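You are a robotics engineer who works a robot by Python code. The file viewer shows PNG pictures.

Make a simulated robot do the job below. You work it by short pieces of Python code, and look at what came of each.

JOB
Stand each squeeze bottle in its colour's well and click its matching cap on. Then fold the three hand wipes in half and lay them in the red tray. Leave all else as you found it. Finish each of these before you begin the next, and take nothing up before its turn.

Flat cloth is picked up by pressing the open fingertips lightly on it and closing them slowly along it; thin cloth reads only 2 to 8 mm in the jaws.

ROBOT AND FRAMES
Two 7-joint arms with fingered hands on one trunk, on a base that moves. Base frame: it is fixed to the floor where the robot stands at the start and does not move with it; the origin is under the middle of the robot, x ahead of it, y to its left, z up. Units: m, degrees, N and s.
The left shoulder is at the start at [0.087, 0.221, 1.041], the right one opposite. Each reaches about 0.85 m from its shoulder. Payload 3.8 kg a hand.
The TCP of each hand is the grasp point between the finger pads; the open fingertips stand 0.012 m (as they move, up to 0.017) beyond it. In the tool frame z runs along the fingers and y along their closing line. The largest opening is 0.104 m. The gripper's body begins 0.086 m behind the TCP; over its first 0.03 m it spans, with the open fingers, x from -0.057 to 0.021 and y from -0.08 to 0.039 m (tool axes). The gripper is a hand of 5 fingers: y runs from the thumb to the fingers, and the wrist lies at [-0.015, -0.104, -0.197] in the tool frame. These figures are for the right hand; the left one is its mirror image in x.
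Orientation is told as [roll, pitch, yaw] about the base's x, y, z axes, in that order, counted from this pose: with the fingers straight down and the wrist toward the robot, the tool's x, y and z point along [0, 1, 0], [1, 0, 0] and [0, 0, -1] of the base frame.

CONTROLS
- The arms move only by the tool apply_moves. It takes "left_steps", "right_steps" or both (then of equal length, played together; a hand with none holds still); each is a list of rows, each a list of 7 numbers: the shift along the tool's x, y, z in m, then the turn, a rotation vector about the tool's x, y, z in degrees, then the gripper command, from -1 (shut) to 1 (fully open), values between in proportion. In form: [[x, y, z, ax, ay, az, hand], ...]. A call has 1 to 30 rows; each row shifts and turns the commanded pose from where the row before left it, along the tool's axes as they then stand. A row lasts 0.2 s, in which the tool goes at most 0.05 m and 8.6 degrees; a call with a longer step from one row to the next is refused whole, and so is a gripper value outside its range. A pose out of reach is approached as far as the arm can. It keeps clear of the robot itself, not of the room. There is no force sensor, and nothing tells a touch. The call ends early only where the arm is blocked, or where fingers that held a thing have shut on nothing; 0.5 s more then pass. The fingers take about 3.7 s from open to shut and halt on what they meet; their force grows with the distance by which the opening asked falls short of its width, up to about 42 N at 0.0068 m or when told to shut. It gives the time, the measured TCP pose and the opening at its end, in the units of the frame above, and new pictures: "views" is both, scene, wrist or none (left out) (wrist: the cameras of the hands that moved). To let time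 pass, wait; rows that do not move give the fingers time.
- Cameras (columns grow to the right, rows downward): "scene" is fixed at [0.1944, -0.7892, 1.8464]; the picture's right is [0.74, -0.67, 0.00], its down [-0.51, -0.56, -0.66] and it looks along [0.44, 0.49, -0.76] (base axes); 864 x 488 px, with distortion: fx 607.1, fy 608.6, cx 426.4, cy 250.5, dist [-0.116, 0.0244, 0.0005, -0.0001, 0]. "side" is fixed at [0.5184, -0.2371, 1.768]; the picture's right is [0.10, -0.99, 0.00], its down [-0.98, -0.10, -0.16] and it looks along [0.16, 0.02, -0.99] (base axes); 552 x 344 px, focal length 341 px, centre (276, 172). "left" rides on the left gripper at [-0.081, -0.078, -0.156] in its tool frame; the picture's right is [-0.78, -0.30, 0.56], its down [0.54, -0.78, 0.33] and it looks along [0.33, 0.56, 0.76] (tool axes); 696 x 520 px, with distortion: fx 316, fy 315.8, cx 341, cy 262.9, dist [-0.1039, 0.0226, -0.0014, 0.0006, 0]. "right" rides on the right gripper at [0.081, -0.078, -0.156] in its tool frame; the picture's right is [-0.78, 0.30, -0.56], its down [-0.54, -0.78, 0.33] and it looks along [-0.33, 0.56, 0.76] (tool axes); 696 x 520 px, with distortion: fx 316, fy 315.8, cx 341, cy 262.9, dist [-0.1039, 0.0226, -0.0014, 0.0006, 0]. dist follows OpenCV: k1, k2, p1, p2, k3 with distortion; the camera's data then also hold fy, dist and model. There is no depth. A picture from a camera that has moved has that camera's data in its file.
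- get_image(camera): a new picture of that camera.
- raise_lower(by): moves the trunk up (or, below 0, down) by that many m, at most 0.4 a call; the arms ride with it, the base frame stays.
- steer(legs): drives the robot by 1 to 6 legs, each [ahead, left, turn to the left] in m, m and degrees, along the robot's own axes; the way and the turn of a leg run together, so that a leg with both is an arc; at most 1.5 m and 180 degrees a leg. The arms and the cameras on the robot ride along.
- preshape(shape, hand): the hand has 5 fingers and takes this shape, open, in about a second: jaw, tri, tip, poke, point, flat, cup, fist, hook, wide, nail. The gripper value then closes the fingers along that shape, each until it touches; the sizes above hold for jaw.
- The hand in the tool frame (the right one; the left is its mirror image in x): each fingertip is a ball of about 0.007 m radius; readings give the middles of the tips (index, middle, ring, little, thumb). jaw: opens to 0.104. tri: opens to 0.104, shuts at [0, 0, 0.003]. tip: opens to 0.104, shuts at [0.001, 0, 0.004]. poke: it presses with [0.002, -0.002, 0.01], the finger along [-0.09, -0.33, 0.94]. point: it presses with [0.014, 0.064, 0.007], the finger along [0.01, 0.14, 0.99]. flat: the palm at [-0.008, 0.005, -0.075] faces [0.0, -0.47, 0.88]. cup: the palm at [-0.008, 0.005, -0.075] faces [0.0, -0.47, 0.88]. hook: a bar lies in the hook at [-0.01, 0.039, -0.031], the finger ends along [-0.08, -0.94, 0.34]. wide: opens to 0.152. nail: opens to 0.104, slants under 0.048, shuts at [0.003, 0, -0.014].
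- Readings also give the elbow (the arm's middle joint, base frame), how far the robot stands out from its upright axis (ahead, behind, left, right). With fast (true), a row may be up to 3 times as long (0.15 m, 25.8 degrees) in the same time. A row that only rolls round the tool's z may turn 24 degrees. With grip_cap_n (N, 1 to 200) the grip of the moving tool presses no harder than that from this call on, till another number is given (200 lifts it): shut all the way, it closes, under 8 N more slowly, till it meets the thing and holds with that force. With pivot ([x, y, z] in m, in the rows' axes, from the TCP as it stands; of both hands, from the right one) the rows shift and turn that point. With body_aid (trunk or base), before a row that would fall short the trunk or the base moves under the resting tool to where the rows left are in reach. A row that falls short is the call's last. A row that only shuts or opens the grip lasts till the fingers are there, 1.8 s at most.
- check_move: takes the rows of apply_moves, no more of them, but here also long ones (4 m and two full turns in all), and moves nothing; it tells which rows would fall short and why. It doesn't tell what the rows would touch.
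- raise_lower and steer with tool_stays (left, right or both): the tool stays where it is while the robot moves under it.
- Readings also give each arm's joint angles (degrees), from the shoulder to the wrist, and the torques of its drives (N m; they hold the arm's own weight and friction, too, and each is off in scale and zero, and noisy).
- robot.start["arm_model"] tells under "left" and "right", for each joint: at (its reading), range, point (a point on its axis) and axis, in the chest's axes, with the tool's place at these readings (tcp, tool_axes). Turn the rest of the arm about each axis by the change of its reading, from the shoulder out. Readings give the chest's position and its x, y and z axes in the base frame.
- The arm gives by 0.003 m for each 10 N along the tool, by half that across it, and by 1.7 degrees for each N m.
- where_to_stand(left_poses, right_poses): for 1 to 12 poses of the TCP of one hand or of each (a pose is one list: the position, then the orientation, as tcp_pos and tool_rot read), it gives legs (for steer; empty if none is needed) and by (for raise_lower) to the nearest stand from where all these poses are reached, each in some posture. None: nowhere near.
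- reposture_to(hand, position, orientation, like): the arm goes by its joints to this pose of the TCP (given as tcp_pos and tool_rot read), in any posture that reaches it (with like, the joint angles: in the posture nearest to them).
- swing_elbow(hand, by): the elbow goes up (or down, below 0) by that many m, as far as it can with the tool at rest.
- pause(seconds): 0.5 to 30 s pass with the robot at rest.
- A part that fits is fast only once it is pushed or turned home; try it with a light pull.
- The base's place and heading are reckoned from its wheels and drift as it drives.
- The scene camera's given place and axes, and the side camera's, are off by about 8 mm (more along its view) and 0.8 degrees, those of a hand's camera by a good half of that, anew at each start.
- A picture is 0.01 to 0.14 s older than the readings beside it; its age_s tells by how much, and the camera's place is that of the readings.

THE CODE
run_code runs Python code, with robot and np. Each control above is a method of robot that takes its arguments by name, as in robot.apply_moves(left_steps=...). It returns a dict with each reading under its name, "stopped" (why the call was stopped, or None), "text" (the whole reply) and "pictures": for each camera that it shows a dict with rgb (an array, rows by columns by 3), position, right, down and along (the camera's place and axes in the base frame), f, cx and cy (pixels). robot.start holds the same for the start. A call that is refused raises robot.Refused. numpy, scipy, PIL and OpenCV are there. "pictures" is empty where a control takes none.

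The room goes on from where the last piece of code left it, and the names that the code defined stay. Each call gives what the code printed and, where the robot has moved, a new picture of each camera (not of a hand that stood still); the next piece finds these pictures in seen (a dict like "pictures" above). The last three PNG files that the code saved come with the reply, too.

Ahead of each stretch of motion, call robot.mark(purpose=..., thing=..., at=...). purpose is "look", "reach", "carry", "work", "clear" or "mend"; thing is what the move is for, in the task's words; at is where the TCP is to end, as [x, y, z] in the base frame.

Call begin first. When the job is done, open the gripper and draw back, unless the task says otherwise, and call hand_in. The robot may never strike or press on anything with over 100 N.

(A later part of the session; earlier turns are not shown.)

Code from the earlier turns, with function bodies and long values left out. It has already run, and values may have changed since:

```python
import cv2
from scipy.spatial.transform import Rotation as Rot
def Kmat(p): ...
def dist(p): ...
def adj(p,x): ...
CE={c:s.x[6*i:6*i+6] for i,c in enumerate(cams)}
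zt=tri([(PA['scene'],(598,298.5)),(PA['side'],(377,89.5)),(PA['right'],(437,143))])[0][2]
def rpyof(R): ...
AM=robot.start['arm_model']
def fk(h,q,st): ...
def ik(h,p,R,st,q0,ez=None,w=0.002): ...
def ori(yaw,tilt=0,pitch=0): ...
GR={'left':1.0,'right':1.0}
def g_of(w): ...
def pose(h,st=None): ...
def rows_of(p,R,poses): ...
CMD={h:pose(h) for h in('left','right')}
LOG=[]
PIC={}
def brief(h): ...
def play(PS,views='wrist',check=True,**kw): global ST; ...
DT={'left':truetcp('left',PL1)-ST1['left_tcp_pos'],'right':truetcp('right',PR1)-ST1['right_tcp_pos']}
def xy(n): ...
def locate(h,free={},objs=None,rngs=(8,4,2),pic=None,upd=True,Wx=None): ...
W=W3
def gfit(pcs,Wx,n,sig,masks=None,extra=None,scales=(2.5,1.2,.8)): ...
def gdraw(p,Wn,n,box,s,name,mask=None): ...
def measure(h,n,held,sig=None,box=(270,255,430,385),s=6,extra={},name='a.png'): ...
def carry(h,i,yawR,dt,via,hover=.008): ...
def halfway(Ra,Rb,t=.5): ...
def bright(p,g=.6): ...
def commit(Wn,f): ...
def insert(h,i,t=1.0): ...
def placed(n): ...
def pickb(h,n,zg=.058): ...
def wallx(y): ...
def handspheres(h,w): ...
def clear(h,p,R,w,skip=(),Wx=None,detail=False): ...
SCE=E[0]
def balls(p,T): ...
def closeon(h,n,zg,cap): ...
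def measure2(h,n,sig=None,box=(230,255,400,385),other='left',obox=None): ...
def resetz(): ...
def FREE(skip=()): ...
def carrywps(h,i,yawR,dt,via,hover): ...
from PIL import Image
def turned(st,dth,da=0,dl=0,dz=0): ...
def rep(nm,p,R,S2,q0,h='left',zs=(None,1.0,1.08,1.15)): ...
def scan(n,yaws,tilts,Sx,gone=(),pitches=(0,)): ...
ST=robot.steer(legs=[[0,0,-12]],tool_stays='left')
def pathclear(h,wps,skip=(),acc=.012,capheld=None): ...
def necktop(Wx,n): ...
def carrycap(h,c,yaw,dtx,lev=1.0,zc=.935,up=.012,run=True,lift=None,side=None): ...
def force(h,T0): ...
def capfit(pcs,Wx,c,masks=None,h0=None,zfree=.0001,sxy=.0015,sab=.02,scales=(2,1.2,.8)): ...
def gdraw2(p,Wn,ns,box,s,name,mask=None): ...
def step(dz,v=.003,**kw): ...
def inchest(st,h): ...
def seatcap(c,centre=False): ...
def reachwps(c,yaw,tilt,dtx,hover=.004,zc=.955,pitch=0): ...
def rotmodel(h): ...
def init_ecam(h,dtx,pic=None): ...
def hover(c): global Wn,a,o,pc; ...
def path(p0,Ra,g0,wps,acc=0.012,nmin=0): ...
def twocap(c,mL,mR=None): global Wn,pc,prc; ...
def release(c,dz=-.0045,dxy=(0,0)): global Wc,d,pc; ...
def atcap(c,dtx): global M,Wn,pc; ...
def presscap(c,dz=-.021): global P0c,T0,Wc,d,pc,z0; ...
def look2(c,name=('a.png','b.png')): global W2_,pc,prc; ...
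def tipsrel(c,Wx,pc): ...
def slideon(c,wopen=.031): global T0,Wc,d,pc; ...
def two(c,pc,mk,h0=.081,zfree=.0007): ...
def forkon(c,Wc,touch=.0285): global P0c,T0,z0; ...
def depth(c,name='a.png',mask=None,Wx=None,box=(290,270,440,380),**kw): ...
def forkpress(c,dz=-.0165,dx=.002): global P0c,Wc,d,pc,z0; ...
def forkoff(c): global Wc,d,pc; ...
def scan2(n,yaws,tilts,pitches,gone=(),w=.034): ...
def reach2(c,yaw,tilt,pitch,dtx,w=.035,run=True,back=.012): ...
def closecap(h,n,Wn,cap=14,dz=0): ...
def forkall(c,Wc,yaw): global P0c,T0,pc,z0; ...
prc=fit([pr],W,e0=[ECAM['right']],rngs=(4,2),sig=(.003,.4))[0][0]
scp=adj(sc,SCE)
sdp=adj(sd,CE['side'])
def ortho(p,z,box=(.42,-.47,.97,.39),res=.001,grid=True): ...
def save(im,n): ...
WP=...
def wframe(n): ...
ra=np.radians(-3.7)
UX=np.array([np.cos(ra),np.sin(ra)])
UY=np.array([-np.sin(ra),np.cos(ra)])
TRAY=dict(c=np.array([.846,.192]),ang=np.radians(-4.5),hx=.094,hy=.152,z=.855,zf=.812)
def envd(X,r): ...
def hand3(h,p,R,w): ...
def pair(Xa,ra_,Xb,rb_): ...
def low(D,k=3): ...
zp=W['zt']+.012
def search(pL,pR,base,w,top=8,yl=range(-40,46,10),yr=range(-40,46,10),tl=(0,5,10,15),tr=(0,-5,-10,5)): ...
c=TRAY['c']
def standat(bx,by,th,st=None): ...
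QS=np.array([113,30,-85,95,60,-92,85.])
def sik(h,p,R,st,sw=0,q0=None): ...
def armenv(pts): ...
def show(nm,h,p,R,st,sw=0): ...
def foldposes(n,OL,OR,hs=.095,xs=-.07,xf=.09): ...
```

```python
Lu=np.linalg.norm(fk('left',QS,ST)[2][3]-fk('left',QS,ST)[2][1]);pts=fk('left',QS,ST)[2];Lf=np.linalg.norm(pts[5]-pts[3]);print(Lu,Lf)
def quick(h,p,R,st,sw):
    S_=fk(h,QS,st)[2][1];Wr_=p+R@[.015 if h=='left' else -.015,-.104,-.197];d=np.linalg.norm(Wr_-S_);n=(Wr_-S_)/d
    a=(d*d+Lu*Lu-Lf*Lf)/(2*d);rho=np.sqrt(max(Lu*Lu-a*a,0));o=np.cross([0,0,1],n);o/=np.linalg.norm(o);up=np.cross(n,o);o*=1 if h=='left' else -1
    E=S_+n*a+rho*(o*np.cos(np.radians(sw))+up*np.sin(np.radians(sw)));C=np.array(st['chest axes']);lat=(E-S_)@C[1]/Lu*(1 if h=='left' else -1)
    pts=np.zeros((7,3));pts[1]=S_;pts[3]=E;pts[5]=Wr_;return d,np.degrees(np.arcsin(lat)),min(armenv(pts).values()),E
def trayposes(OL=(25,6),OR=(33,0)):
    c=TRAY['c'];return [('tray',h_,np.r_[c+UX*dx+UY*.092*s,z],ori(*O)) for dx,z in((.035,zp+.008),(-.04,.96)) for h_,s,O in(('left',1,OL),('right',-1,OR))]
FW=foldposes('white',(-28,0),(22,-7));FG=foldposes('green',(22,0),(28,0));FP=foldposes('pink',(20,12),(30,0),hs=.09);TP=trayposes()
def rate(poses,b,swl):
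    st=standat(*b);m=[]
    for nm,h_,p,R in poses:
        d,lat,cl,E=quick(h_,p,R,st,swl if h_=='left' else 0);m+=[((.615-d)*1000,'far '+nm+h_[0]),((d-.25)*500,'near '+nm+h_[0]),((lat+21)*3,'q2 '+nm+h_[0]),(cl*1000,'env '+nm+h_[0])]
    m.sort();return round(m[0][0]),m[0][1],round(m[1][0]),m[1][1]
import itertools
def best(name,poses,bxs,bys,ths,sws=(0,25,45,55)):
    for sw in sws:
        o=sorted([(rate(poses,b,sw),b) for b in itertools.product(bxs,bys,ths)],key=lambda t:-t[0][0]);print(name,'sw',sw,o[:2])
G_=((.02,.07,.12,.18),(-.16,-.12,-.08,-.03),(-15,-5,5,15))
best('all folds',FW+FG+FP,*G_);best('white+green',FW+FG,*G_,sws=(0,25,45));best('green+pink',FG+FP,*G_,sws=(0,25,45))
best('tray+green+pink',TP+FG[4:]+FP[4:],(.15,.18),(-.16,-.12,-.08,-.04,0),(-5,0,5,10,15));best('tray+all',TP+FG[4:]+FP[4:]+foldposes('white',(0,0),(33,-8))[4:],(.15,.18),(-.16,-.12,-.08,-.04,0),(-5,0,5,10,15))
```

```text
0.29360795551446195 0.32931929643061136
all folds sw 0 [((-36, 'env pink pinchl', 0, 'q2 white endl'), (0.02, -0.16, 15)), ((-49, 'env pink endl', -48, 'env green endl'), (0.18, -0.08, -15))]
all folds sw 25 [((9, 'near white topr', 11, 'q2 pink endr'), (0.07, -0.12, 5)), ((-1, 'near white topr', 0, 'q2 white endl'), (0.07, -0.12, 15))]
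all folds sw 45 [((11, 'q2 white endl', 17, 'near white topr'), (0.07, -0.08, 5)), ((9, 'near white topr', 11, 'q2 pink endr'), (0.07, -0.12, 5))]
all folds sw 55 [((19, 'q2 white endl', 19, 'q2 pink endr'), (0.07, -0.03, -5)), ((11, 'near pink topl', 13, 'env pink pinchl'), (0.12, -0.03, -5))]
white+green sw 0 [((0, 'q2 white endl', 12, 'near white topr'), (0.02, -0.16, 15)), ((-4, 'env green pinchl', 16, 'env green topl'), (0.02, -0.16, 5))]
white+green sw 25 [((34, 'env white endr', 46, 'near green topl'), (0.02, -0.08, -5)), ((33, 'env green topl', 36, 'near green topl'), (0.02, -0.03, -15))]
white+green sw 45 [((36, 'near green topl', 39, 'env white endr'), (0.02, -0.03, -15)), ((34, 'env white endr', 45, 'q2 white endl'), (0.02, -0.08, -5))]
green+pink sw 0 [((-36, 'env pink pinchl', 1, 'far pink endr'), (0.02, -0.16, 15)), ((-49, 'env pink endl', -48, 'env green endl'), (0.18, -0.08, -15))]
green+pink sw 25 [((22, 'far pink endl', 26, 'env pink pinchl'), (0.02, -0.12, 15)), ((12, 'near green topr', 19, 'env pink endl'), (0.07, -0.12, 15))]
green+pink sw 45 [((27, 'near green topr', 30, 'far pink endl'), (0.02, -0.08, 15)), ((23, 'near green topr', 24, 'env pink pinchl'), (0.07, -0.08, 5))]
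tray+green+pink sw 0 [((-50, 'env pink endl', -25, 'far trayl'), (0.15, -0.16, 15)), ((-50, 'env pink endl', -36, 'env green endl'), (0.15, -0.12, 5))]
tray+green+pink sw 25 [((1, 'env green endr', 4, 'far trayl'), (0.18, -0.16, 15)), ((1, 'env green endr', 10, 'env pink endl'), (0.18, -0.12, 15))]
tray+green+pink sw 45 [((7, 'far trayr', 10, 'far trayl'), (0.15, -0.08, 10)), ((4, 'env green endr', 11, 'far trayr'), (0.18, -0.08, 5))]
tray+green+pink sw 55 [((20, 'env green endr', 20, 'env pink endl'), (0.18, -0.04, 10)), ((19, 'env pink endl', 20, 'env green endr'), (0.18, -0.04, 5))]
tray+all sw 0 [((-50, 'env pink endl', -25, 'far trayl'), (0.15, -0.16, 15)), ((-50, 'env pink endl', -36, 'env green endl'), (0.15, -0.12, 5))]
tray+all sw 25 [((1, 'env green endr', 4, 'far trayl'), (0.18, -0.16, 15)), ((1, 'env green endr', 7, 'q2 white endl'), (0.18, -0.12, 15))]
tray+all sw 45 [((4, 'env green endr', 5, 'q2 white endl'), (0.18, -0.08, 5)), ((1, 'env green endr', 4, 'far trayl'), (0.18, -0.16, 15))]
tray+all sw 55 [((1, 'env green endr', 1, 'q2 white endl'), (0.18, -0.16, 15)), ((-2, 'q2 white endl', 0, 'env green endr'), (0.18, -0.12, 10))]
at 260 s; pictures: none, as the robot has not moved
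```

```python
c,u,v=wframe('white');OL=ori(-28,0);OR=ori(22,-7)
pRh=np.r_[c-v*.095,1.02]+[.005,.0,0]
q1,e,pts=sik('right',pRh,OR,ST,0);q0=np.array(ST['right_joint angles']);print(q1.round(0),e,pts[3])
for t in np.linspace(0,1,7):
    p,R,pts,_=fk('right',q0*(1-t)+q1*t,ST);X,r=hand3('right',p,R,.07);print(round(t,2),p.round(3),np.round(rpyof(R)),pts[3].round(3),low(envd(X,r),2),low(armenv(pts),1),round(pair(X,r,*hand3('left',*pose('left'),.03))*1000))
P=path(*CMD['right'],GR['right'],[(pRh,OR,None,.04,0)]);print(robot.check_move(right_steps=rows_of(*CMD['right'],P))['text'])
far=[(np.array([.62,-.14,1.0]),ori(30),None,.045,.02),(np.array([.62,0.0,1.0]),ori(30),None,.045,0)];P=path(*CMD['right'],GR['right'],far[:1]);print(robot.check_move(right_steps=rows_of(*CMD['right'],P))['text'])
```

```text
[142.  71. -96. 125.  99. -73.  17.] 0.00019333227822477945 [ 0.2226 -0.6194  1.1122]
0.0 [ 0.526 -0.504  1.043] [ 0. -0. 36.] [ 0.167 -0.624  1.079] [('level', 76), ('hi', 129)] [('hi', 101)] 221
0.17 [ 0.518 -0.522  1.035] [ 2. -1. 27.] [ 0.146 -0.622  1.068] [('level', 69), ('hi', 121)] [('hi', 90)] 245
0.33 [ 0.523 -0.519  1.025] [ 4. -4. 22.] [ 0.144 -0.623  1.047] [('level', 56), ('hi', 108)] [('hi', 69)] 244
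0.5 [ 0.54  -0.492  1.019] [ 7. -5. 21.] [ 0.162 -0.626  1.032] [('level', 47), ('hi', 101)] [('hi', 54)] 215
0.67 [ 0.559 -0.45   1.019] [ 6. -6. 23.] [ 0.192 -0.629  1.037] [('level', 54), ('hi', 101)] [('hi', 59)] 170
0.83 [ 0.571 -0.414  1.02 ] [ 1. -3. 25.] [ 0.218 -0.627  1.066] [('level', 78), ('hi', 107)] [('hi', 88)] 132
1.0 [ 0.575 -0.406  1.02 ] [-7.  0. 22.] [ 0.223 -0.619  1.112] [('level', 87), ('hi', 112)] [('hi', 115)] 121
every row is in reach
right fingertips at the last pose, as now bent (base frame): [[0.611, -0.382, 1.015], [0.617, -0.398, 1.017], [0.576, -0.425, 1.077], [0.577, -0.436, 1.085], [0.536, -0.422, 1.017]]
right hand would fall short: row 10, 11, 12 (row 10: joint 2 at its end (1 is at the shoulder); short by 0.005 m and 0.0 degrees; the last pose is in reach with the trunk moved by 0.05 m; with body_aid the robot looks for a place from which the rows are in reach)
right fingertips at the last pose, as now bent (base frame): [[0.652, -0.112, 0.995], [0.66, -0.126, 0.995], [0.626, -0.166, 1.054], [0.63, -0.176, 1.061], [0.583, -0.162, 0.996]]
at 260 s; pictures: scene, side
```

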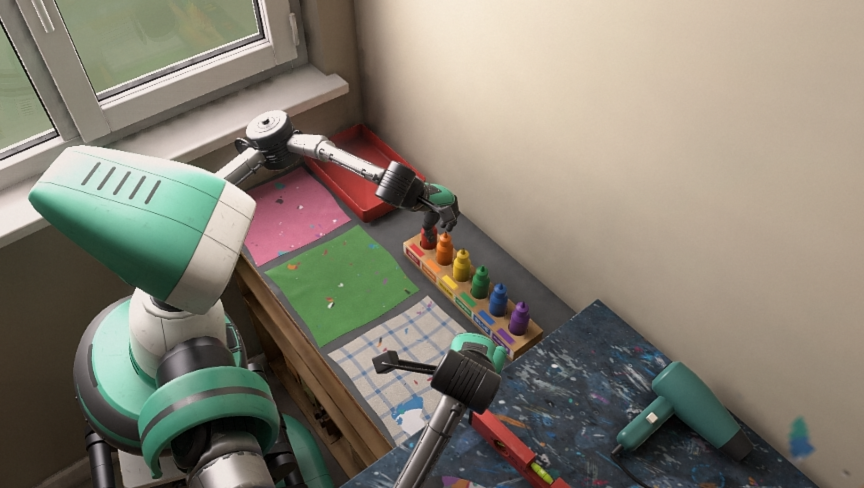

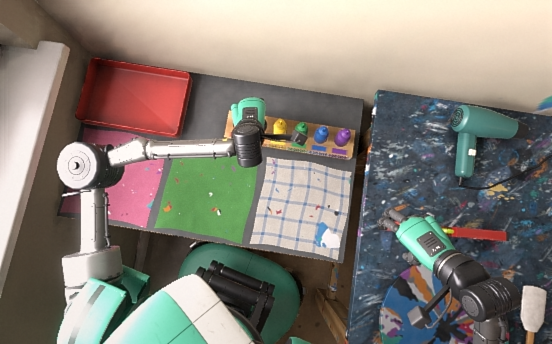

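```python
x,y,t=ST['robot x, y, heading'];b=(x-.10*np.cos(np.radians(t)),y-.10*np.sin(np.radians(t)),t);st=standat(*b);print(b)
for a in foldposes('white',(-28,0),(22,-7)): show(*a,st,sw=35 if a[1]=='left' else 0)
st=standat(b[0],b[1],4)
for a in FG+FP: show(*a,st,sw=45 if a[1]=='left' else 0)
```

```text
(np.float64(0.08546774255348666), np.float64(-0.07043116325950265), -16.6)
  white pinch l sw 35 [ 137   23 -125  115   66  -52   91] err 0.0 d 0.38 elbow [0.49 0.14 1.17] [('sill', 179)]
  white pinch r sw 0 [102  65 -90 114  72 -53  14] err 0.0 d 0.39 elbow [ 0.18 -0.59  1.03] [('hi', 54)]
  white top  l sw 35 [ 151   29 -111  123   87  -65   84] err 0.0 d 0.35 elbow [0.45 0.17 1.22] [('sill', 183)]
  white top  r sw 0 [131  74 -97 126  90 -65  14] err 0.0 d 0.34 elbow [ 0.12 -0.6   1.08] [('hi', 106)]
  white end  l sw 35 [ 132   22 -126   97   74  -46   74] err 0.0 d 0.46 elbow [0.5  0.13 1.15] [('sill', 176)]
  white end  r sw 0 [103  49 -90  92  78 -52   5] err 0.0 d 0.48 elbow [ 0.25 -0.56  1.03] [('level', 34)]
  green pinch l sw 45 [ 146   22 -135  118   73  -60  114] err 0.0 d 0.37 elbow [0.37 0.26 1.21] [('lwall', 112)]
  green pinch r sw 0 [103  59 -91 127  58 -63  52] err 0.0 d 0.33 elbow [ 0.38 -0.51  1.03] [('hi', 54)]
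  green top  l sw 45 [ 167   32 -127  129   93  -70  103] err 0.0 d 0.32 elbow [0.29 0.3  1.26] [('lwall', 76)]
  green top  r sw 0 [117  60 -78 137  79 -79  56] err 0.0 d 0.28 elbow [ 0.37 -0.51  1.08] [('hi', 102)]
  green end  l sw 45 [ 138   16 -134   96   79  -57  100] err 0.0 d 0.46 elbow [0.4  0.23 1.18] [('sill', 126)]
  green end  r sw 0 [103  51 -91 108  65 -58  39] err 0.0 d 0.41 elbow [ 0.41 -0.48  1.03] [('level', 46)]
  pink pinch l sw 45 [ 150   60 -147  114   61  -61   71] err 0.0 d 0.39 elbow [0.27 0.41 1.14] [('lwall', -30)]
  pink pinch r sw 0 [104   4 -92  87  55 -69  64] err 0.0 d 0.49 elbow [ 0.48 -0.26  1.03] [('hi', 162)]
  pink top   l sw 45 [ 170   77 -139  125   71  -84   55] err 0.1 d 0.34 elbow [0.19 0.44 1.11] [('lwall', -55)]
  pink top   r sw 0 [114   3 -80  96  65 -85  67] err 0.0 d 0.46 elbow [ 0.47 -0.25  1.09] [('hi', 171)]
  pink end   l sw 45 [ 142   41 -147   91   75  -50   67] err 0.0 d 0.48 elbow [0.34 0.35 1.16] [('lwall', 27)]
  pink end   r sw 0 [104   1 -91  67  62 -61  48] err 0.0 d 0.55 elbow [ 0.48 -0.24  1.03] [('hi', 167)]
at 260 s; pictures: none, as the robot has not moved
```

```python
c,u,v=wframe('white');OL=ori(-28,0);OR=ori(22,-7)
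robot.mark(purpose='reach',thing='white hand wipe',at=[float(x) for x in np.r_[c+v*.095,zp]])
def sync():
    for k in('left','right'): CMD[k]=pose(k)
ST=robot.steer(legs=[[-.10,0,0]]);sync();print(ST['stopped'],ST['robot x, y, heading']);brief('left');brief('right')
pRh=np.r_[c-v*.095,1.0]+[.005,.0,0]
q1,e,pts=sik('right',pRh,OR,ST,0);q0=np.array(ST['right_joint angles']);print(q1.round(0),e,pts[3])
for t in np.linspace(0,1,7):
    p,R,pts,_=fk('right',q0*(1-t)+q1*t,ST);X,r=hand3('right',p,R,.07);print(round(t,2),p.round(3),np.round(rpyof(R)),pts[3].round(3),low(envd(X,r),2),low(armenv(pts),1),round(pair(X,r,*hand3('left',*pose('left'),.03))*1000))
```

```text
None [0.0817, -0.0684, -16.4]
left tcp [0.6791, -0.1462, 0.9445] [0.0, 0.0, 8.2] w 0.0303 elbow [0.515, 0.1631, 1.082] q [113.9, 30.8, -83.8, 97.8, 61.0, -99.4, 86.2] lag [0. 0. 0.] chest [0.1271, -0.0741, 1.0529] t 262.1
right tcp [0.4264, -0.4658, 1.0473] [-0.1, 0.2, 35.8] w 0.0707 elbow [0.069, -0.595, 1.079] q [-32.4, 96.5, 80.3, 111.0, 119.9, -83.0, -18.3] lag [0. 0. 0.] chest [0.1271, -0.0741, 1.0529] t 262.1
[129.  59. -92. 105.  94. -69.   8.] 7.286184844035521e-05 [ 0.1914 -0.5782  1.1094]
0.0 [ 0.428 -0.475  1.042] [ 0.  0. 36.] [ 0.07  -0.596  1.079] [('level', 88), ('hi', 128)] [('hi', 101)] 222
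0.17 [ 0.427 -0.518  1.028] [ 4. -3. 24.] [ 0.046 -0.594  1.057] [('level', 68), ('hi', 112)] [('hi', 79)] 266
0.33 [ 0.441 -0.529  1.006] [ 9. -6. 18.] [ 0.049 -0.595  1.025] [('level', 44), ('hi', 87)] [('hi', 47)] 278
0.5 [ 0.477 -0.505  0.989] [13. -8. 17.] [ 0.08  -0.597  1.003] [('level', 26), ('hi', 70)] [('hi', 25)] 248
0.67 [ 0.52  -0.456  0.986] [12. -8. 20.] [ 0.128 -0.597  1.007] [('level', 30), ('hi', 67)] [('hi', 29)] 190
0.83 [ 0.554 -0.412  0.99 ] [ 5. -5. 23.] [ 0.172 -0.592  1.045] [('level', 65), ('hi', 79)] [('hi', 67)] 134
1.0 [ 0.575 -0.406  1.   ] [-7.  0. 22.] [ 0.191 -0.578  1.109] [('level', 76), ('hi', 94)] [('hi', 120)] 107
at 262 s; pictures: scene, right, left, side
```

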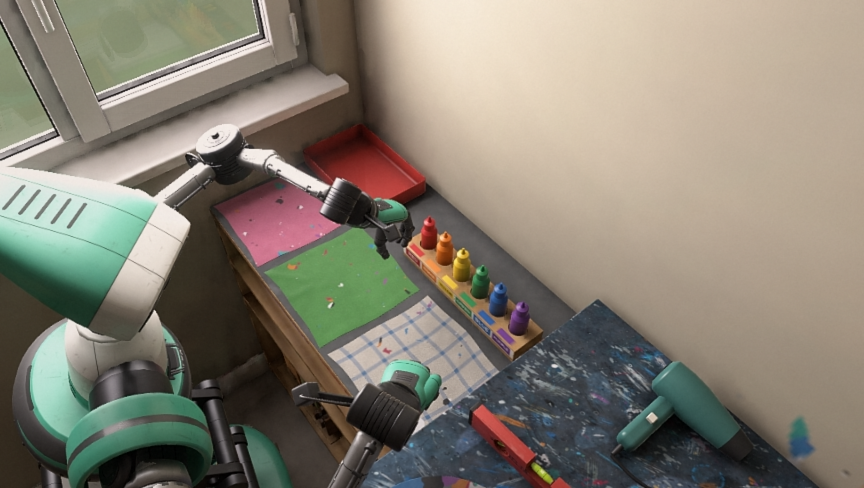

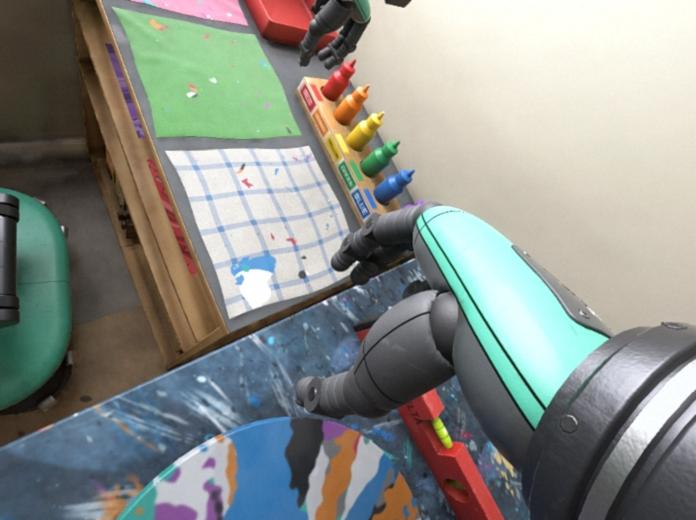

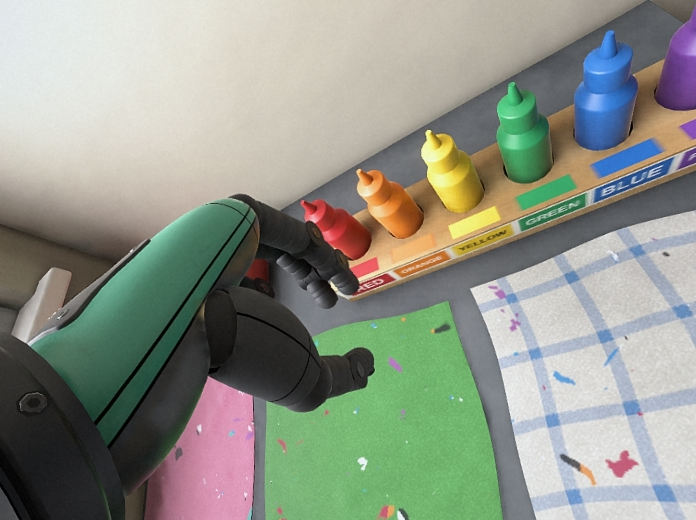

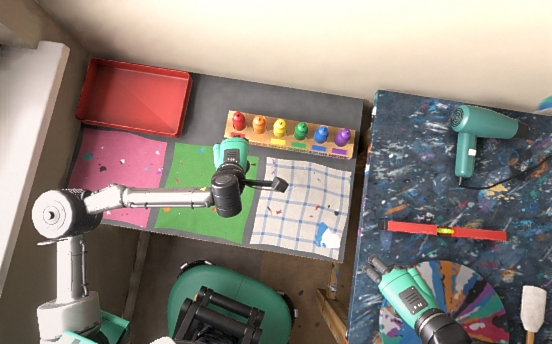

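```python
pRh=np.r_[c-v*.088,1.04]+[-.01,.0,0]
q1,e,pts=sik('right',pRh,OR,ST,5);print(q1.round(0),e,pts[3])
for t in (.33,.5,.67):
    p,R,pts,_=fk('right',q0*(1-t)+q1*t,ST);X,r=hand3('right',p,R,.07);print(round(t,2),p.round(3),pts[3].round(3),low(envd(X,r),2),low(armenv(pts),1))
robot.mark(purpose='reach',thing='white hand wipe',at=[float(x) for x in np.r_[c-v*.095,zp]])
ST=robot.reposture_to(hand='right',position=[float(x) for x in pRh],orientation=[float(x) for x in rpyof(OR)],like=[float(x) for x in q1]);print(ST['stopped']);sync();brief('right');brief('left')
```

```text
[ 143.   58. -101.  105.  102.  -69.    8.] 0.0001428620444459702 [ 0.1785 -0.5709  1.1444]
0.33 [ 0.441 -0.519  1.018] [ 0.051 -0.595  1.025] [('level', 57), ('hi', 98)] [('hi', 47)]
0.5 [ 0.478 -0.486  1.01 ] [ 0.087 -0.598  1.006] [('level', 51), ('hi', 89)] [('hi', 28)]
0.67 [ 0.518 -0.431  1.016] [ 0.138 -0.597  1.021] [('level', 64), ('hi', 95)] [('hi', 43)]
None
right tcp [0.5627, -0.3886, 1.04] [-7.7, 0.3, 23.4] w 0.0707 elbow [0.1871, -0.5731, 1.1331] q [-42.9, 122.2, 84.1, 104.1, 100.1, -70.2, 6.6] lag [0. 0. 0.] chest [0.1259, -0.0738, 1.0531] t 267.8
left tcp [0.6784, -0.1458, 0.9453] [-0.1, 0.0, 8.2] w 0.0303 elbow [0.515, 0.1629, 1.083] q [113.9, 30.8, -83.8, 97.8, 61.0, -99.4, 86.2] lag [0. 0. 0.] chest [0.1259, -0.0738, 1.0531] t 267.8
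at 268 s; pictures: scene, right, side
```

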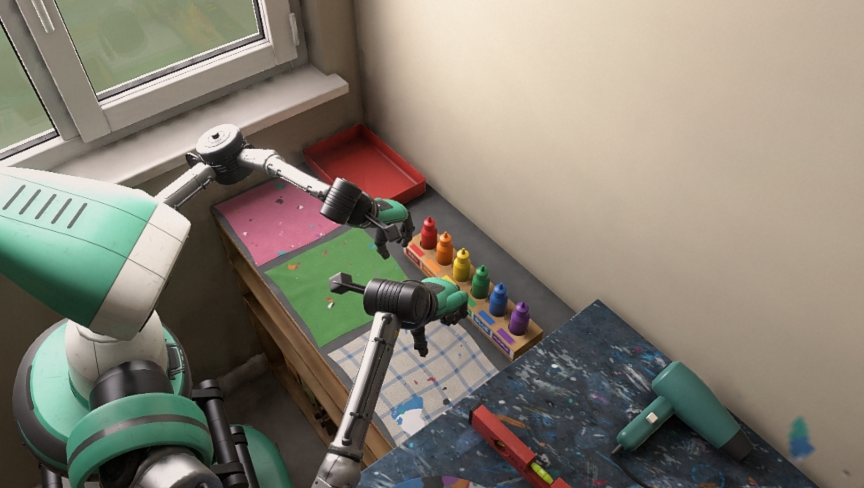

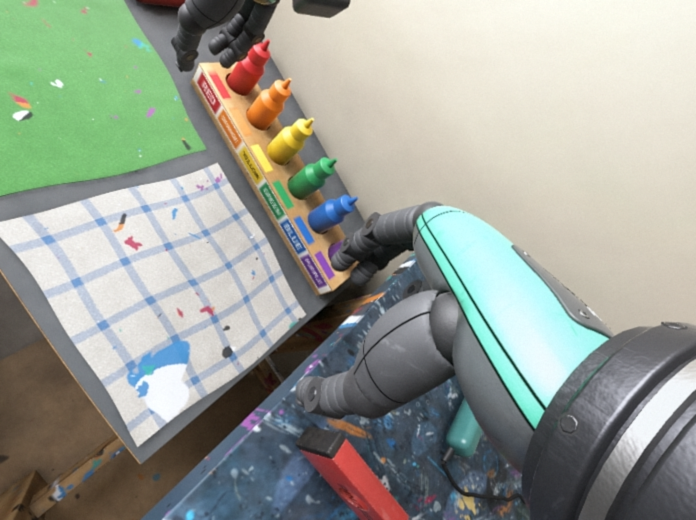

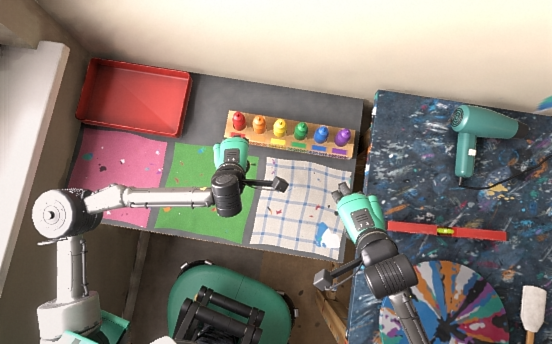

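```python
print(AM['left']['at'],AM['right']['at'])
last=None
for L in LOG:
    s=L['st'];k=(tuple(np.round(s['left_joint angles'][:3])),tuple(np.round(s['right_joint angles'][:3])))
    if s['clock']<128 and k!=last: print(s['clock'],'L',np.round(s['left_joint angles']).astype(int),'R',np.round(s['right_joint angles']).astype(int),s['right_tcp_pos'])
    last=k
for tgt,yaw in[((.55,-.14,1.0),25),((.58,-.05,1.0),25),((.55,-.10,.85),25)]:
    P=path(*CMD['right'],GR['right'],[(np.array(tgt),ori(yaw),None,.045,0)]);print(tgt,robot.check_move(right_steps=rows_of(*CMD['right'],P))['text'].split('\n')[0])
```

```text
[78.06, 17.34, -31.5, 102.73, 29.88, -114.95, 37.02] [67.43, 123.87, -22.39, 133.23, 112.22, -65.09, 27.74]
7.4 L [  68   23  -35  107   30 -105   36] R [ 68 124 -23 133 112 -65  28] [0.5405, -0.459, 1.0329]
9.6 L [ 72  32 -46 108  38 -96  45] R [ 68 124 -23 133 112 -65  28] [0.5405, -0.4589, 1.0329]
14.8 L [104  -7 -74  61  50 -85  54] R [ 68 124 -23 133 112 -65  28] [0.5405, -0.4595, 1.0325]
16.1 L [109  -9 -83  57  59 -80  56] R [ 68 124 -23 133 112 -65  28] [0.5405, -0.4595, 1.0327]
18.8 L [108  -8 -87  57  61 -77  58] R [ 68 124 -23 133 112 -65  28] [0.5406, -0.4596, 1.0327]
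23.2 L [107  -4 -87  64  58 -74  61] R [ 68 124 -23 133 112 -65  28] [0.5393, -0.459, 1.0328]
29.2 L [111  24 -90  71  58 -86  78] R [ 68 124 -23 133 112 -65  28] [0.5406, -0.4592, 1.0323]
30.9 L [105  35 -88  83  54 -72  90] R [ 68 124 -23 133 112 -65  28] [0.5407, -0.4591, 1.0323]
36.3 L [111 -20 -89  39  75 -57  54] R [ 68 124 -23 133 112 -65  28] [0.5406, -0.4591, 1.0324]
37.9 L [109 -21 -90  37  74 -57  53] R [ 68 124 -23 133 112 -65  28] [0.5406, -0.4593, 1.0322]
38.9 L [108 -21 -91  38  73 -56  54] R [ 68 124 -23 133 112 -65  28] [0.5404, -0.4591, 1.0325]
43.7 L [112  -4 -92  64  63 -74  66] R [ 68 124 -23 133 112 -65  28] [0.5404, -0.4593, 1.0322]
46.8 L [113  -5 -90  63  64 -76  65] R [ 68 124 -23 133 112 -65  28] [0.5411, -0.4596, 1.0324]
48.1 L [112  -5 -91  63  62 -75  66] R [ 68 124 -23 133 112 -65  28] [0.5398, -0.4592, 1.0325]
49.8 L [110   0 -89  66  68 -65  46] R [ 68 124 -23 133 112 -65  28] [0.54, -0.4593, 1.0327]
52.0 L [113 -12 -93  55  62 -84  80] R [ 68 124 -23 133 112 -65  28] [0.5403, -0.4591, 1.0326]
53.5 L [112  -6 -91  62  62 -76  67] R [ 68 124 -23 133 112 -65  28] [0.5402, -0.459, 1.0328]
56.7 L [115  -6 -90  60  65 -78  66] R [ 68 124 -23 133 112 -65  28] [0.5407, -0.4593, 1.0324]
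59.8 L [114  -6 -90  61  63 -77  66] R [ 68 124 -23 133 112 -65  28] [0.5395, -0.4588, 1.0326]
61.0 L [112  -6 -91  62  62 -76  68] R [ 68 124 -23 133 112 -65  28] [0.5385, -0.4588, 1.0333]
67.1 L [112   8 -93  58  58 -90 103] R [ 68 124 -23 133 112 -65  28] [0.5406, -0.4594, 1.0325]
68.5 L [108   7 -94  57  56 -87 104] R [ 68 124 -23 133 112 -65  28] [0.5405, -0.4594, 1.0324]
72.5 L [112  22 -89  88  64 -72  74] R [ 68 124 -23 133 112 -65  28] [0.5405, -0.4595, 1.0324]
74.8 L [109  21 -91  89  60 -71  76] R [ 68 124 -23 133 112 -65  28] [0.5405, -0.4595, 1.0324]
79.6 L [110 -15 -89  37  62 -66  76] R [ 68 124 -23 133 112 -65  28] [0.5405, -0.4596, 1.0327]
80.8 L [106 -15 -91  37  60 -63  78] R [ 68 124 -23 133 112 -65  28] [0.5405, -0.4596, 1.0324]
85.9 L [102  35 -76  85  89 -61  19] R [ 68 124 -23 133 112 -65  28] [0.5406, -0.4595, 1.0324]
89.0 L [ 99  35 -78  87  83 -58  20] R [ 68 124 -23 133 112 -65  28] [0.5404, -0.4595, 1.0325]
96.8 L [106  34 -76  85  88 -65  20] R [-43 138  49  78 125 -32 -55] [0.8792, -0.3741, 0.9134]
98.8 L [106  34 -76  85  88 -65  20] R [-50 140  50  74 126 -28 -57] [0.8951, -0.3685, 0.8716]
104.3 L [106  34 -76  85  88 -65  20] R [-40 141  57 104  65 -71  50] [0.7843, -0.3455, 0.9185]
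106.8 L [106  34 -76  85  88 -65  20] R [-43 142  54 104  62 -68  53] [0.7859, -0.3428, 0.8791]
113.6 L [118  26 -88  77  62 -97  82] R [-60 134  71  59 138 -53 -96] [0.8886, -0.422, 0.9146]
115.2 L [118  26 -88  77  62 -97  82] R [ -65  135   71   58  139  -49 -100] [0.8952, -0.42, 0.87]
116.1 L [118  26 -88  77  62 -97  82] R [ -65  135   72   57  139  -50 -100] [0.896, -0.4194, 0.87]
120.2 L [118  26 -88  77  62 -97  82] R [-49 146  69 105  62 -64  34] [0.793, -0.2266, 0.9178]
122.5 L [118  26 -88  77  62 -97  82] R [-52 145  67 106  57 -60  37] [0.7904, -0.2247, 0.8838]
127.2 L [118  26 -88  77  62 -97  82] R [-32  96  81 111 120 -83 -18] [0.6005, -0.4122, 1.0484]
(0.55, -0.14, 1.0) right hand would fall short: row 7, 8, 9 (row 7: the arm would meet the other arm; short by 0.032 m and 1.0 degrees; the last pose is in reach with the trunk moved by 0.05 m; with body_aid the robot looks for a place from which the rows are in reach)
(0.58, -0.05, 1.0) right hand would fall short: row 6, 7, 8, 9, 10, 11 (row 6: the arm would meet the other arm; short by 0.015 m and 0.0 degrees; the last pose is in reach with the trunk moved by -0.1 m; with body_aid the robot looks for a place from which the rows are in reach)
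(0.55, -0.1, 0.85) right hand would fall short: row 8, 9, 10, 11 (row 8: joint 1, 2 at its end (1 is at the shoulder); short by 0.013 m and 0.0 degrees; another posture of the arm reaches the last pose; with body_aid the robot looks for a place from which the rows are in reach)
at 268 s; pictures: scene, side
```

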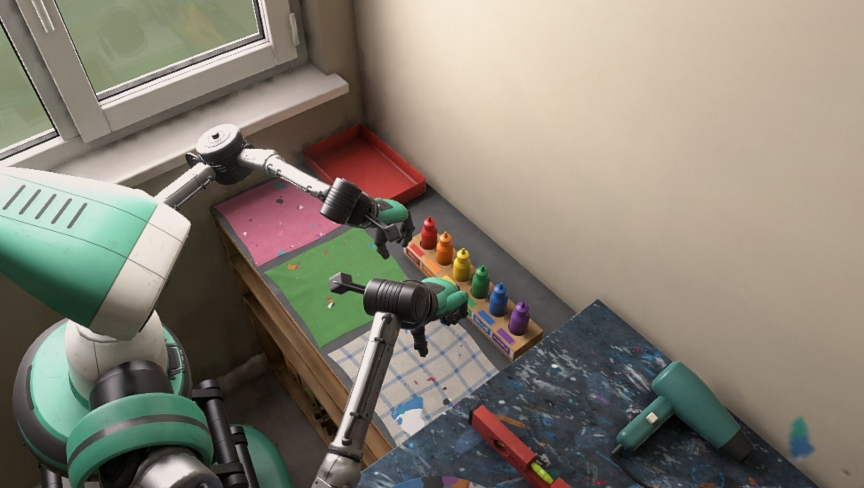

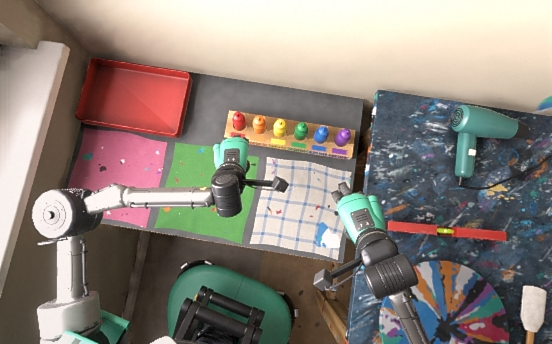

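```python
for c in ['scene','side','left','right']:
    r_=robot.get_image(camera=c)
    PIC[c]=r_['pictures'][c]
from PIL import Image
Image.fromarray(PIC['scene']['rgb']).resize((1296,732)).save('a_scene.png')
Image.fromarray(PIC['side']['rgb']).resize((1104,688)).save('a_side.png')
Image.fromarray(np.hstack([PIC['left']['rgb'],PIC['right']['rgb']])).save('a_lr.png')
print(ST['text'])
```

```text
clock: 267.8
left_tcp_pos: [0.6784, -0.1458, 0.9453]
left_tool_rot: [-0.1, 0.0, 8.2]
left_width: 0.0303
left_shape: tri
left_fingertips: [[-0.0088, 0.0233, 0.0038], [0.0097, 0.0229, 0.0037], [0.0246, -0.0067, -0.0558], [0.0365, -0.0092, -0.0613], [0.0013, -0.0239, 0.0032]]
left_joint angles: [113.9, 30.8, -83.8, 97.8, 61.0, -99.4, 86.2]
left_joint torques: [16.95, -0.78, 7.71, -0.11, -0.69, 0.07, -0.11]
left_elbow: [0.515, 0.1629, 1.083]
right_tcp_pos: [0.5627, -0.3886, 1.04]
right_tool_rot: [-7.7, 0.3, 23.4]
right_width: 0.0707
right_shape: tri
right_fingertips: [[0.0092, 0.0422, 0.0039], [-0.0079, 0.042, 0.0037], [-0.0252, -0.0072, -0.0558], [-0.0356, -0.0084, -0.0627], [-0.0005, -0.0429, 0.0029]]
right_joint angles: [-42.9, 122.2, 84.1, 104.1, 100.1, -70.2, 6.6]
right_joint torques: [11.61, 2.54, 7.55, -2.32, -0.15, 0.83, -0.02]
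right_elbow: [0.1871, -0.5731, 1.1331]
trunk travel left (down, up): [-0.133, 0.324]
robot x, y, heading: [0.0819, -0.0684, -16.5]
stands out: [0.65, 0.37, 0.42, 0.52]
chest position: [0.1259, -0.0738, 1.0531]
chest axes: [[0.9241, -0.2751, -0.2651], [0.2832, 0.959, -0.0081], [0.2565, -0.0676, 0.9642]]
at 268 s; pictures: a_scene.png, a_side.png, a_lr.png
```

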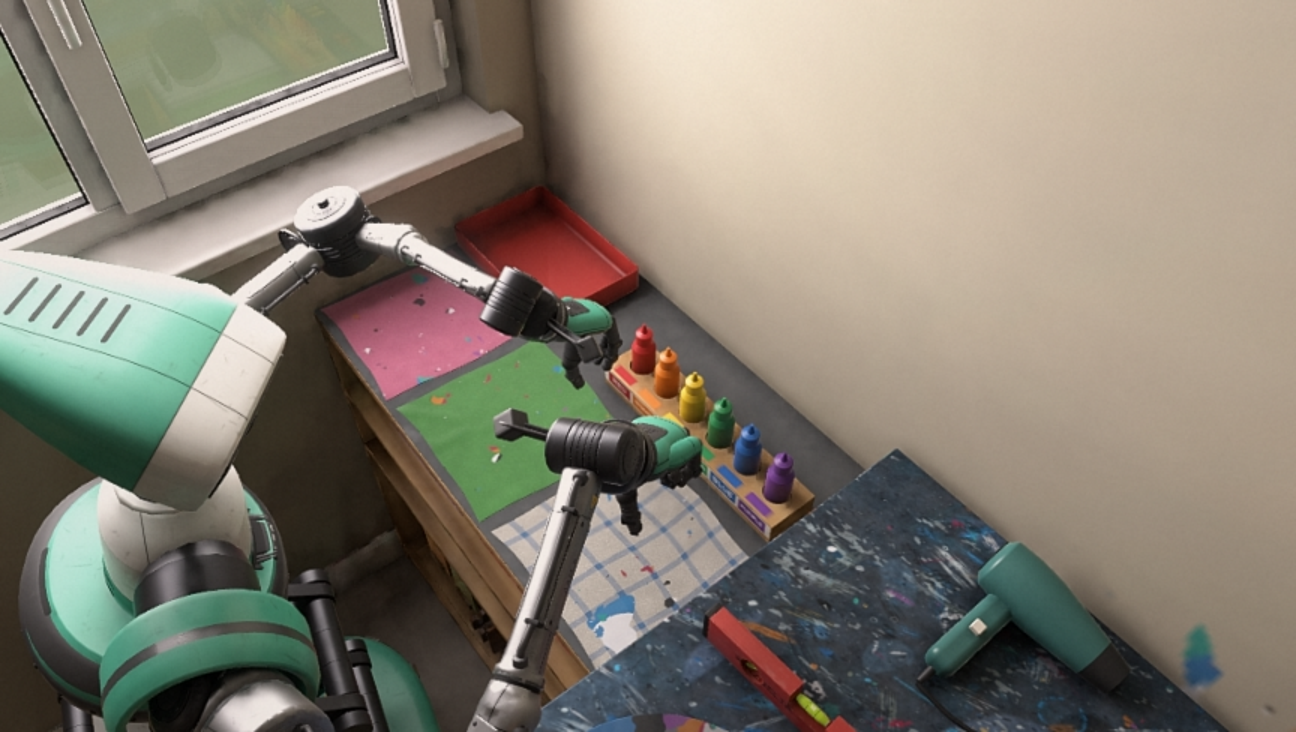

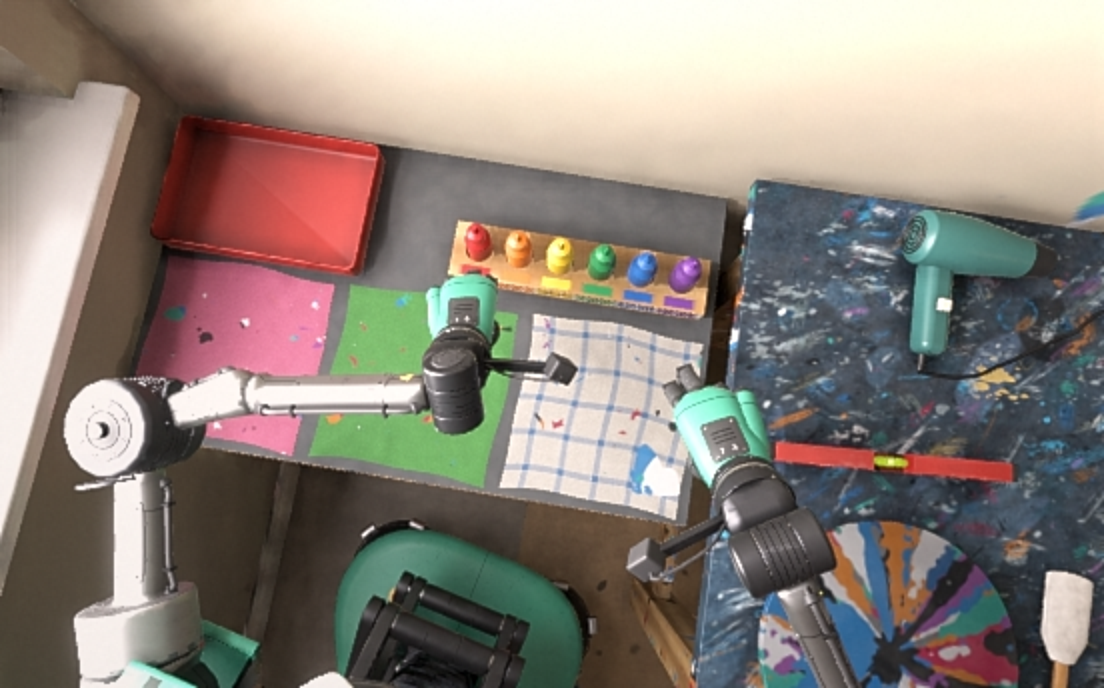

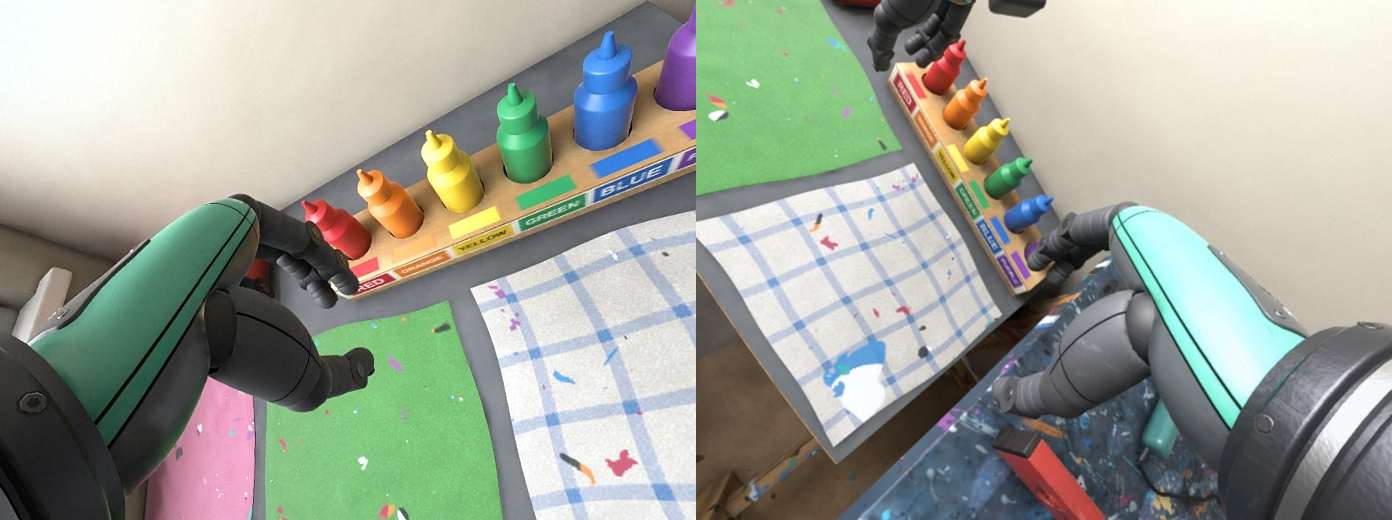

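```python
sync()
init_ecam('left',np.array([-.0105,-.001,.007]))
pcL,_,ML=locate('left',rngs=(14,8,4,2))
init_ecam('right',np.array([-.0055,.001,-.0017]))
pcR,_,MR=locate('right',rngs=(14,8,4,2))
print(zt,zp,WP)
```

```text
cam [-5.8  5.8 -3.8] [ 0.33 -0.53 -0.16] n 467 mad 0.33
true tcp [ 0.6704 -0.1461  0.953 ] d told [-8.  -0.3  7.7] d cmd [-8.  -0.3  7.7]
cam [-3.7 -2.6  2.3] [ 0.87 -0.13 -1.12] n 360 mad 0.24
true tcp [ 0.5574 -0.3894  1.0401] d told [-5.3 -0.8  0.1] d cmd [-5.3 -0.8  0.1]
0.9027911401483792 0.8208811839456112 {'green': array([[ 0.7316,  0.0668],
       [ 0.7108, -0.178 ],
       [ 0.4636, -0.1564],
       [ 0.4844,  0.089 ]]), 'white': array([[ 0.713 , -0.2004],
       [ 0.6916, -0.4444],
       [ 0.4444, -0.422 ],
       [ 0.466 , -0.177 ]]), 'pink': array([[0.7468, 0.3356],
       [0.7284, 0.09  ],
       [0.4812, 0.1124],
       [0.502 , 0.358 ]])}
at 268 s; pictures: none, as the robot has not moved
```

```python
ZT=0.8089
c,u,v=wframe('white');print(c,u,v)
OL,OR=ori(-28,0),ori(22,-7)
for nm,dx,z in(('hover',0,.86),('pinch',0,zp),('top',-.07,.95),('mid',0.02,.89),('end',.09,zp)):
    pL=np.r_[c+v*.095+u*dx,z];pR=np.r_[c-v*.095+u*dx,z]
    XL,rL=hand3('left',pL,OL,.045);XR,rR=hand3('right',pR,OR,.045)
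    print(nm,pL.round(3),pR.round(3),'L',low(envd(XL,rL),2),'R',low(envd(XR,rR),3),'pair',round(pair(XL,rL,XR,rR)*1000))
def both(WL,WR,acc=.012):
    PL=path(*CMD['left'],GR['left'],WL,acc);PR=path(*CMD['right'],GR['right'],WR,acc);n=max(len(PL),len(PR))
    PL=path(*CMD['left'],GR['left'],WL,acc,n);PR=path(*CMD['right'],GR['right'],WR,acc,n)
    return {'left':PL,'right':PR}
def chk(PS):
    n=max(len(v_) for v_ in PS.values())
    RW={h_:rows_of(*CMD[h_],PS[h_]+[PS[h_][-1]]*(n-len(PS[h_]))) for h_ in PS}
    print(n,'rows:',robot.check_move(**{h_+'_steps':RW[h_][:30] for h_ in RW})['text'])
g45=g_of(.045)
def Lp(dx,z,hs=.095): return np.r_[c+v*hs+u*dx,z]-DT['left']
def Rp(dx,z,hs=.095): return np.r_[c-v*hs+u*dx,z]-DT['right']
PS={'left':[(Lp(0,.86),OL,g45),(Lp(0,zp),OL,g45),(Lp(-.07,.95,.09),OL,g45),(Lp(.02,.89,.09),OL,g45),(Lp(.09,zp,.09),OL,g45)],
    'right':[(Rp(0,.86),OR,g45),(Rp(0,zp),OR,g45),(Rp(-.07,.95,.09),OR,g45),(Rp(.02,.89,.09),OR,g45),(Rp(.09,zp,.09),OR,g45)]}
chk(PS)
```

```text
[ 0.5787 -0.311 ] [ 0.9962 -0.0876] [0.0876 0.9962]
hover [ 0.587 -0.216  0.86 ] [ 0.57  -0.406  0.86 ] L [('rack', 103), ('bottles', 119)] R [('hi', 22), ('level', 41), ('rack', 108)] pair 42
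pinch [ 0.587 -0.216  0.821] [ 0.57  -0.406  0.821] L [('rack', 94), ('bottles', 119)] R [('hi', 17), ('level', 29), ('rack', 100)] pair 42
top [ 0.517 -0.21   0.95 ] [ 0.501 -0.399  0.95 ] L [('bottles', 195), ('rack', 205)] R [('hi', 55), ('level', 72), ('bottles', 201)] pair 42
mid [ 0.607 -0.218  0.89 ] [ 0.59  -0.407  0.89 ] L [('rack', 97), ('bottles', 99)] R [('hi', 32), ('level', 57), ('rack', 102)] pair 42
end [ 0.677 -0.224  0.821] [ 0.66  -0.413  0.821] L [('rack', 5), ('bottles', 29)] R [('rack', 10), ('hi', 15), ('level', 22)] pair 42
5 rows: every row is in reach
left fingertips at the last pose, as now bent (base frame): [[0.701, -0.247, 0.809], [0.709, -0.232, 0.809], [0.69, -0.203, 0.869], [0.693, -0.193, 0.875], [0.664, -0.217, 0.81]]
right fingertips at the last pose, as now bent (base frame): [[0.701, -0.385, 0.815], [0.707, -0.4, 0.817], [0.666, -0.428, 0.878], [0.668, -0.438, 0.886], [0.625, -0.425, 0.817]]
at 268 s; pictures: scene, side
```

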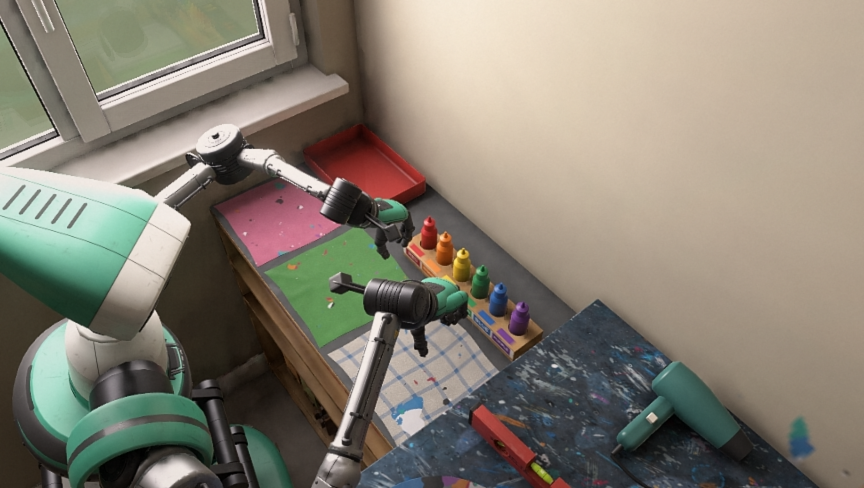

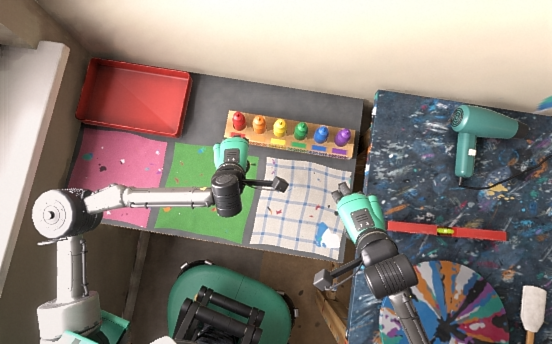

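```python
def pclear(PS):
    n=max(len(v_) for v_ in PS.values());best={};pm=9
    for i in range(n):
        H={}
        for h_ in('left','right'):
            if h_ in PS: p_,R_,g_=PS[h_][min(i,len(PS[h_])-1)]
            else: p_,R_=CMD[h_];g_=GR[h_]
            H[h_]=hand3(h_,p_+DT[h_],R_,(g_+1)*.052)
            for k,d in envd(*H[h_]).items(): best[h_[0]+'.'+k]=min(best.get(h_[0]+'.'+k,9),d)
        pm=min(pm,pair(*H['left'],*H['right']))
    print('rows',n,low(best,4),'pair',round(pm*1000));return min(min(best.values()),pm)
PS=both([(Lp(0,.875),OL,g45,.04,.02),(Lp(0,.845),OL,g45,.025,0)],[(Rp(0,.90),OR,g45,.04,.02),(Rp(0,.845),OR,g45,.025,0)])
if pclear(PS)>.012:
    robot.mark(purpose='reach',thing='white hand wipe',at=[float(x) for x in Lp(0,zp)])
    play(PS,views='both')
```

```text
rows 9 [('r.hi', 19), ('r.level', 36), ('l.bottles', 66), ('l.rack', 98)] pair 42
left tcp [0.5955, -0.2163, 0.8362] [0.2, 0.0, -27.9] w 0.0425 elbow [0.5181, 0.165, 1.0321] q [103.7, 31.5, -89.6, 111.2, 53.4, -77.7, 71.9] lag [ 0.4 -0.3 -1.1] chest [0.1264, -0.074, 1.0528] t 270.1
right tcp [0.5752, -0.4055, 0.8441] [-6.9, 0.3, 21.7] w 0.0455 elbow [0.1861, -0.581, 1.104] q [-47.2, 120.1, 57.6, 111.3, 84.4, -42.4, 14.2] lag [-0.5 -0.7 -0.8] chest [0.1264, -0.074, 1.0528] t 270.1
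at 270 s; pictures: scene, right, left, side
```

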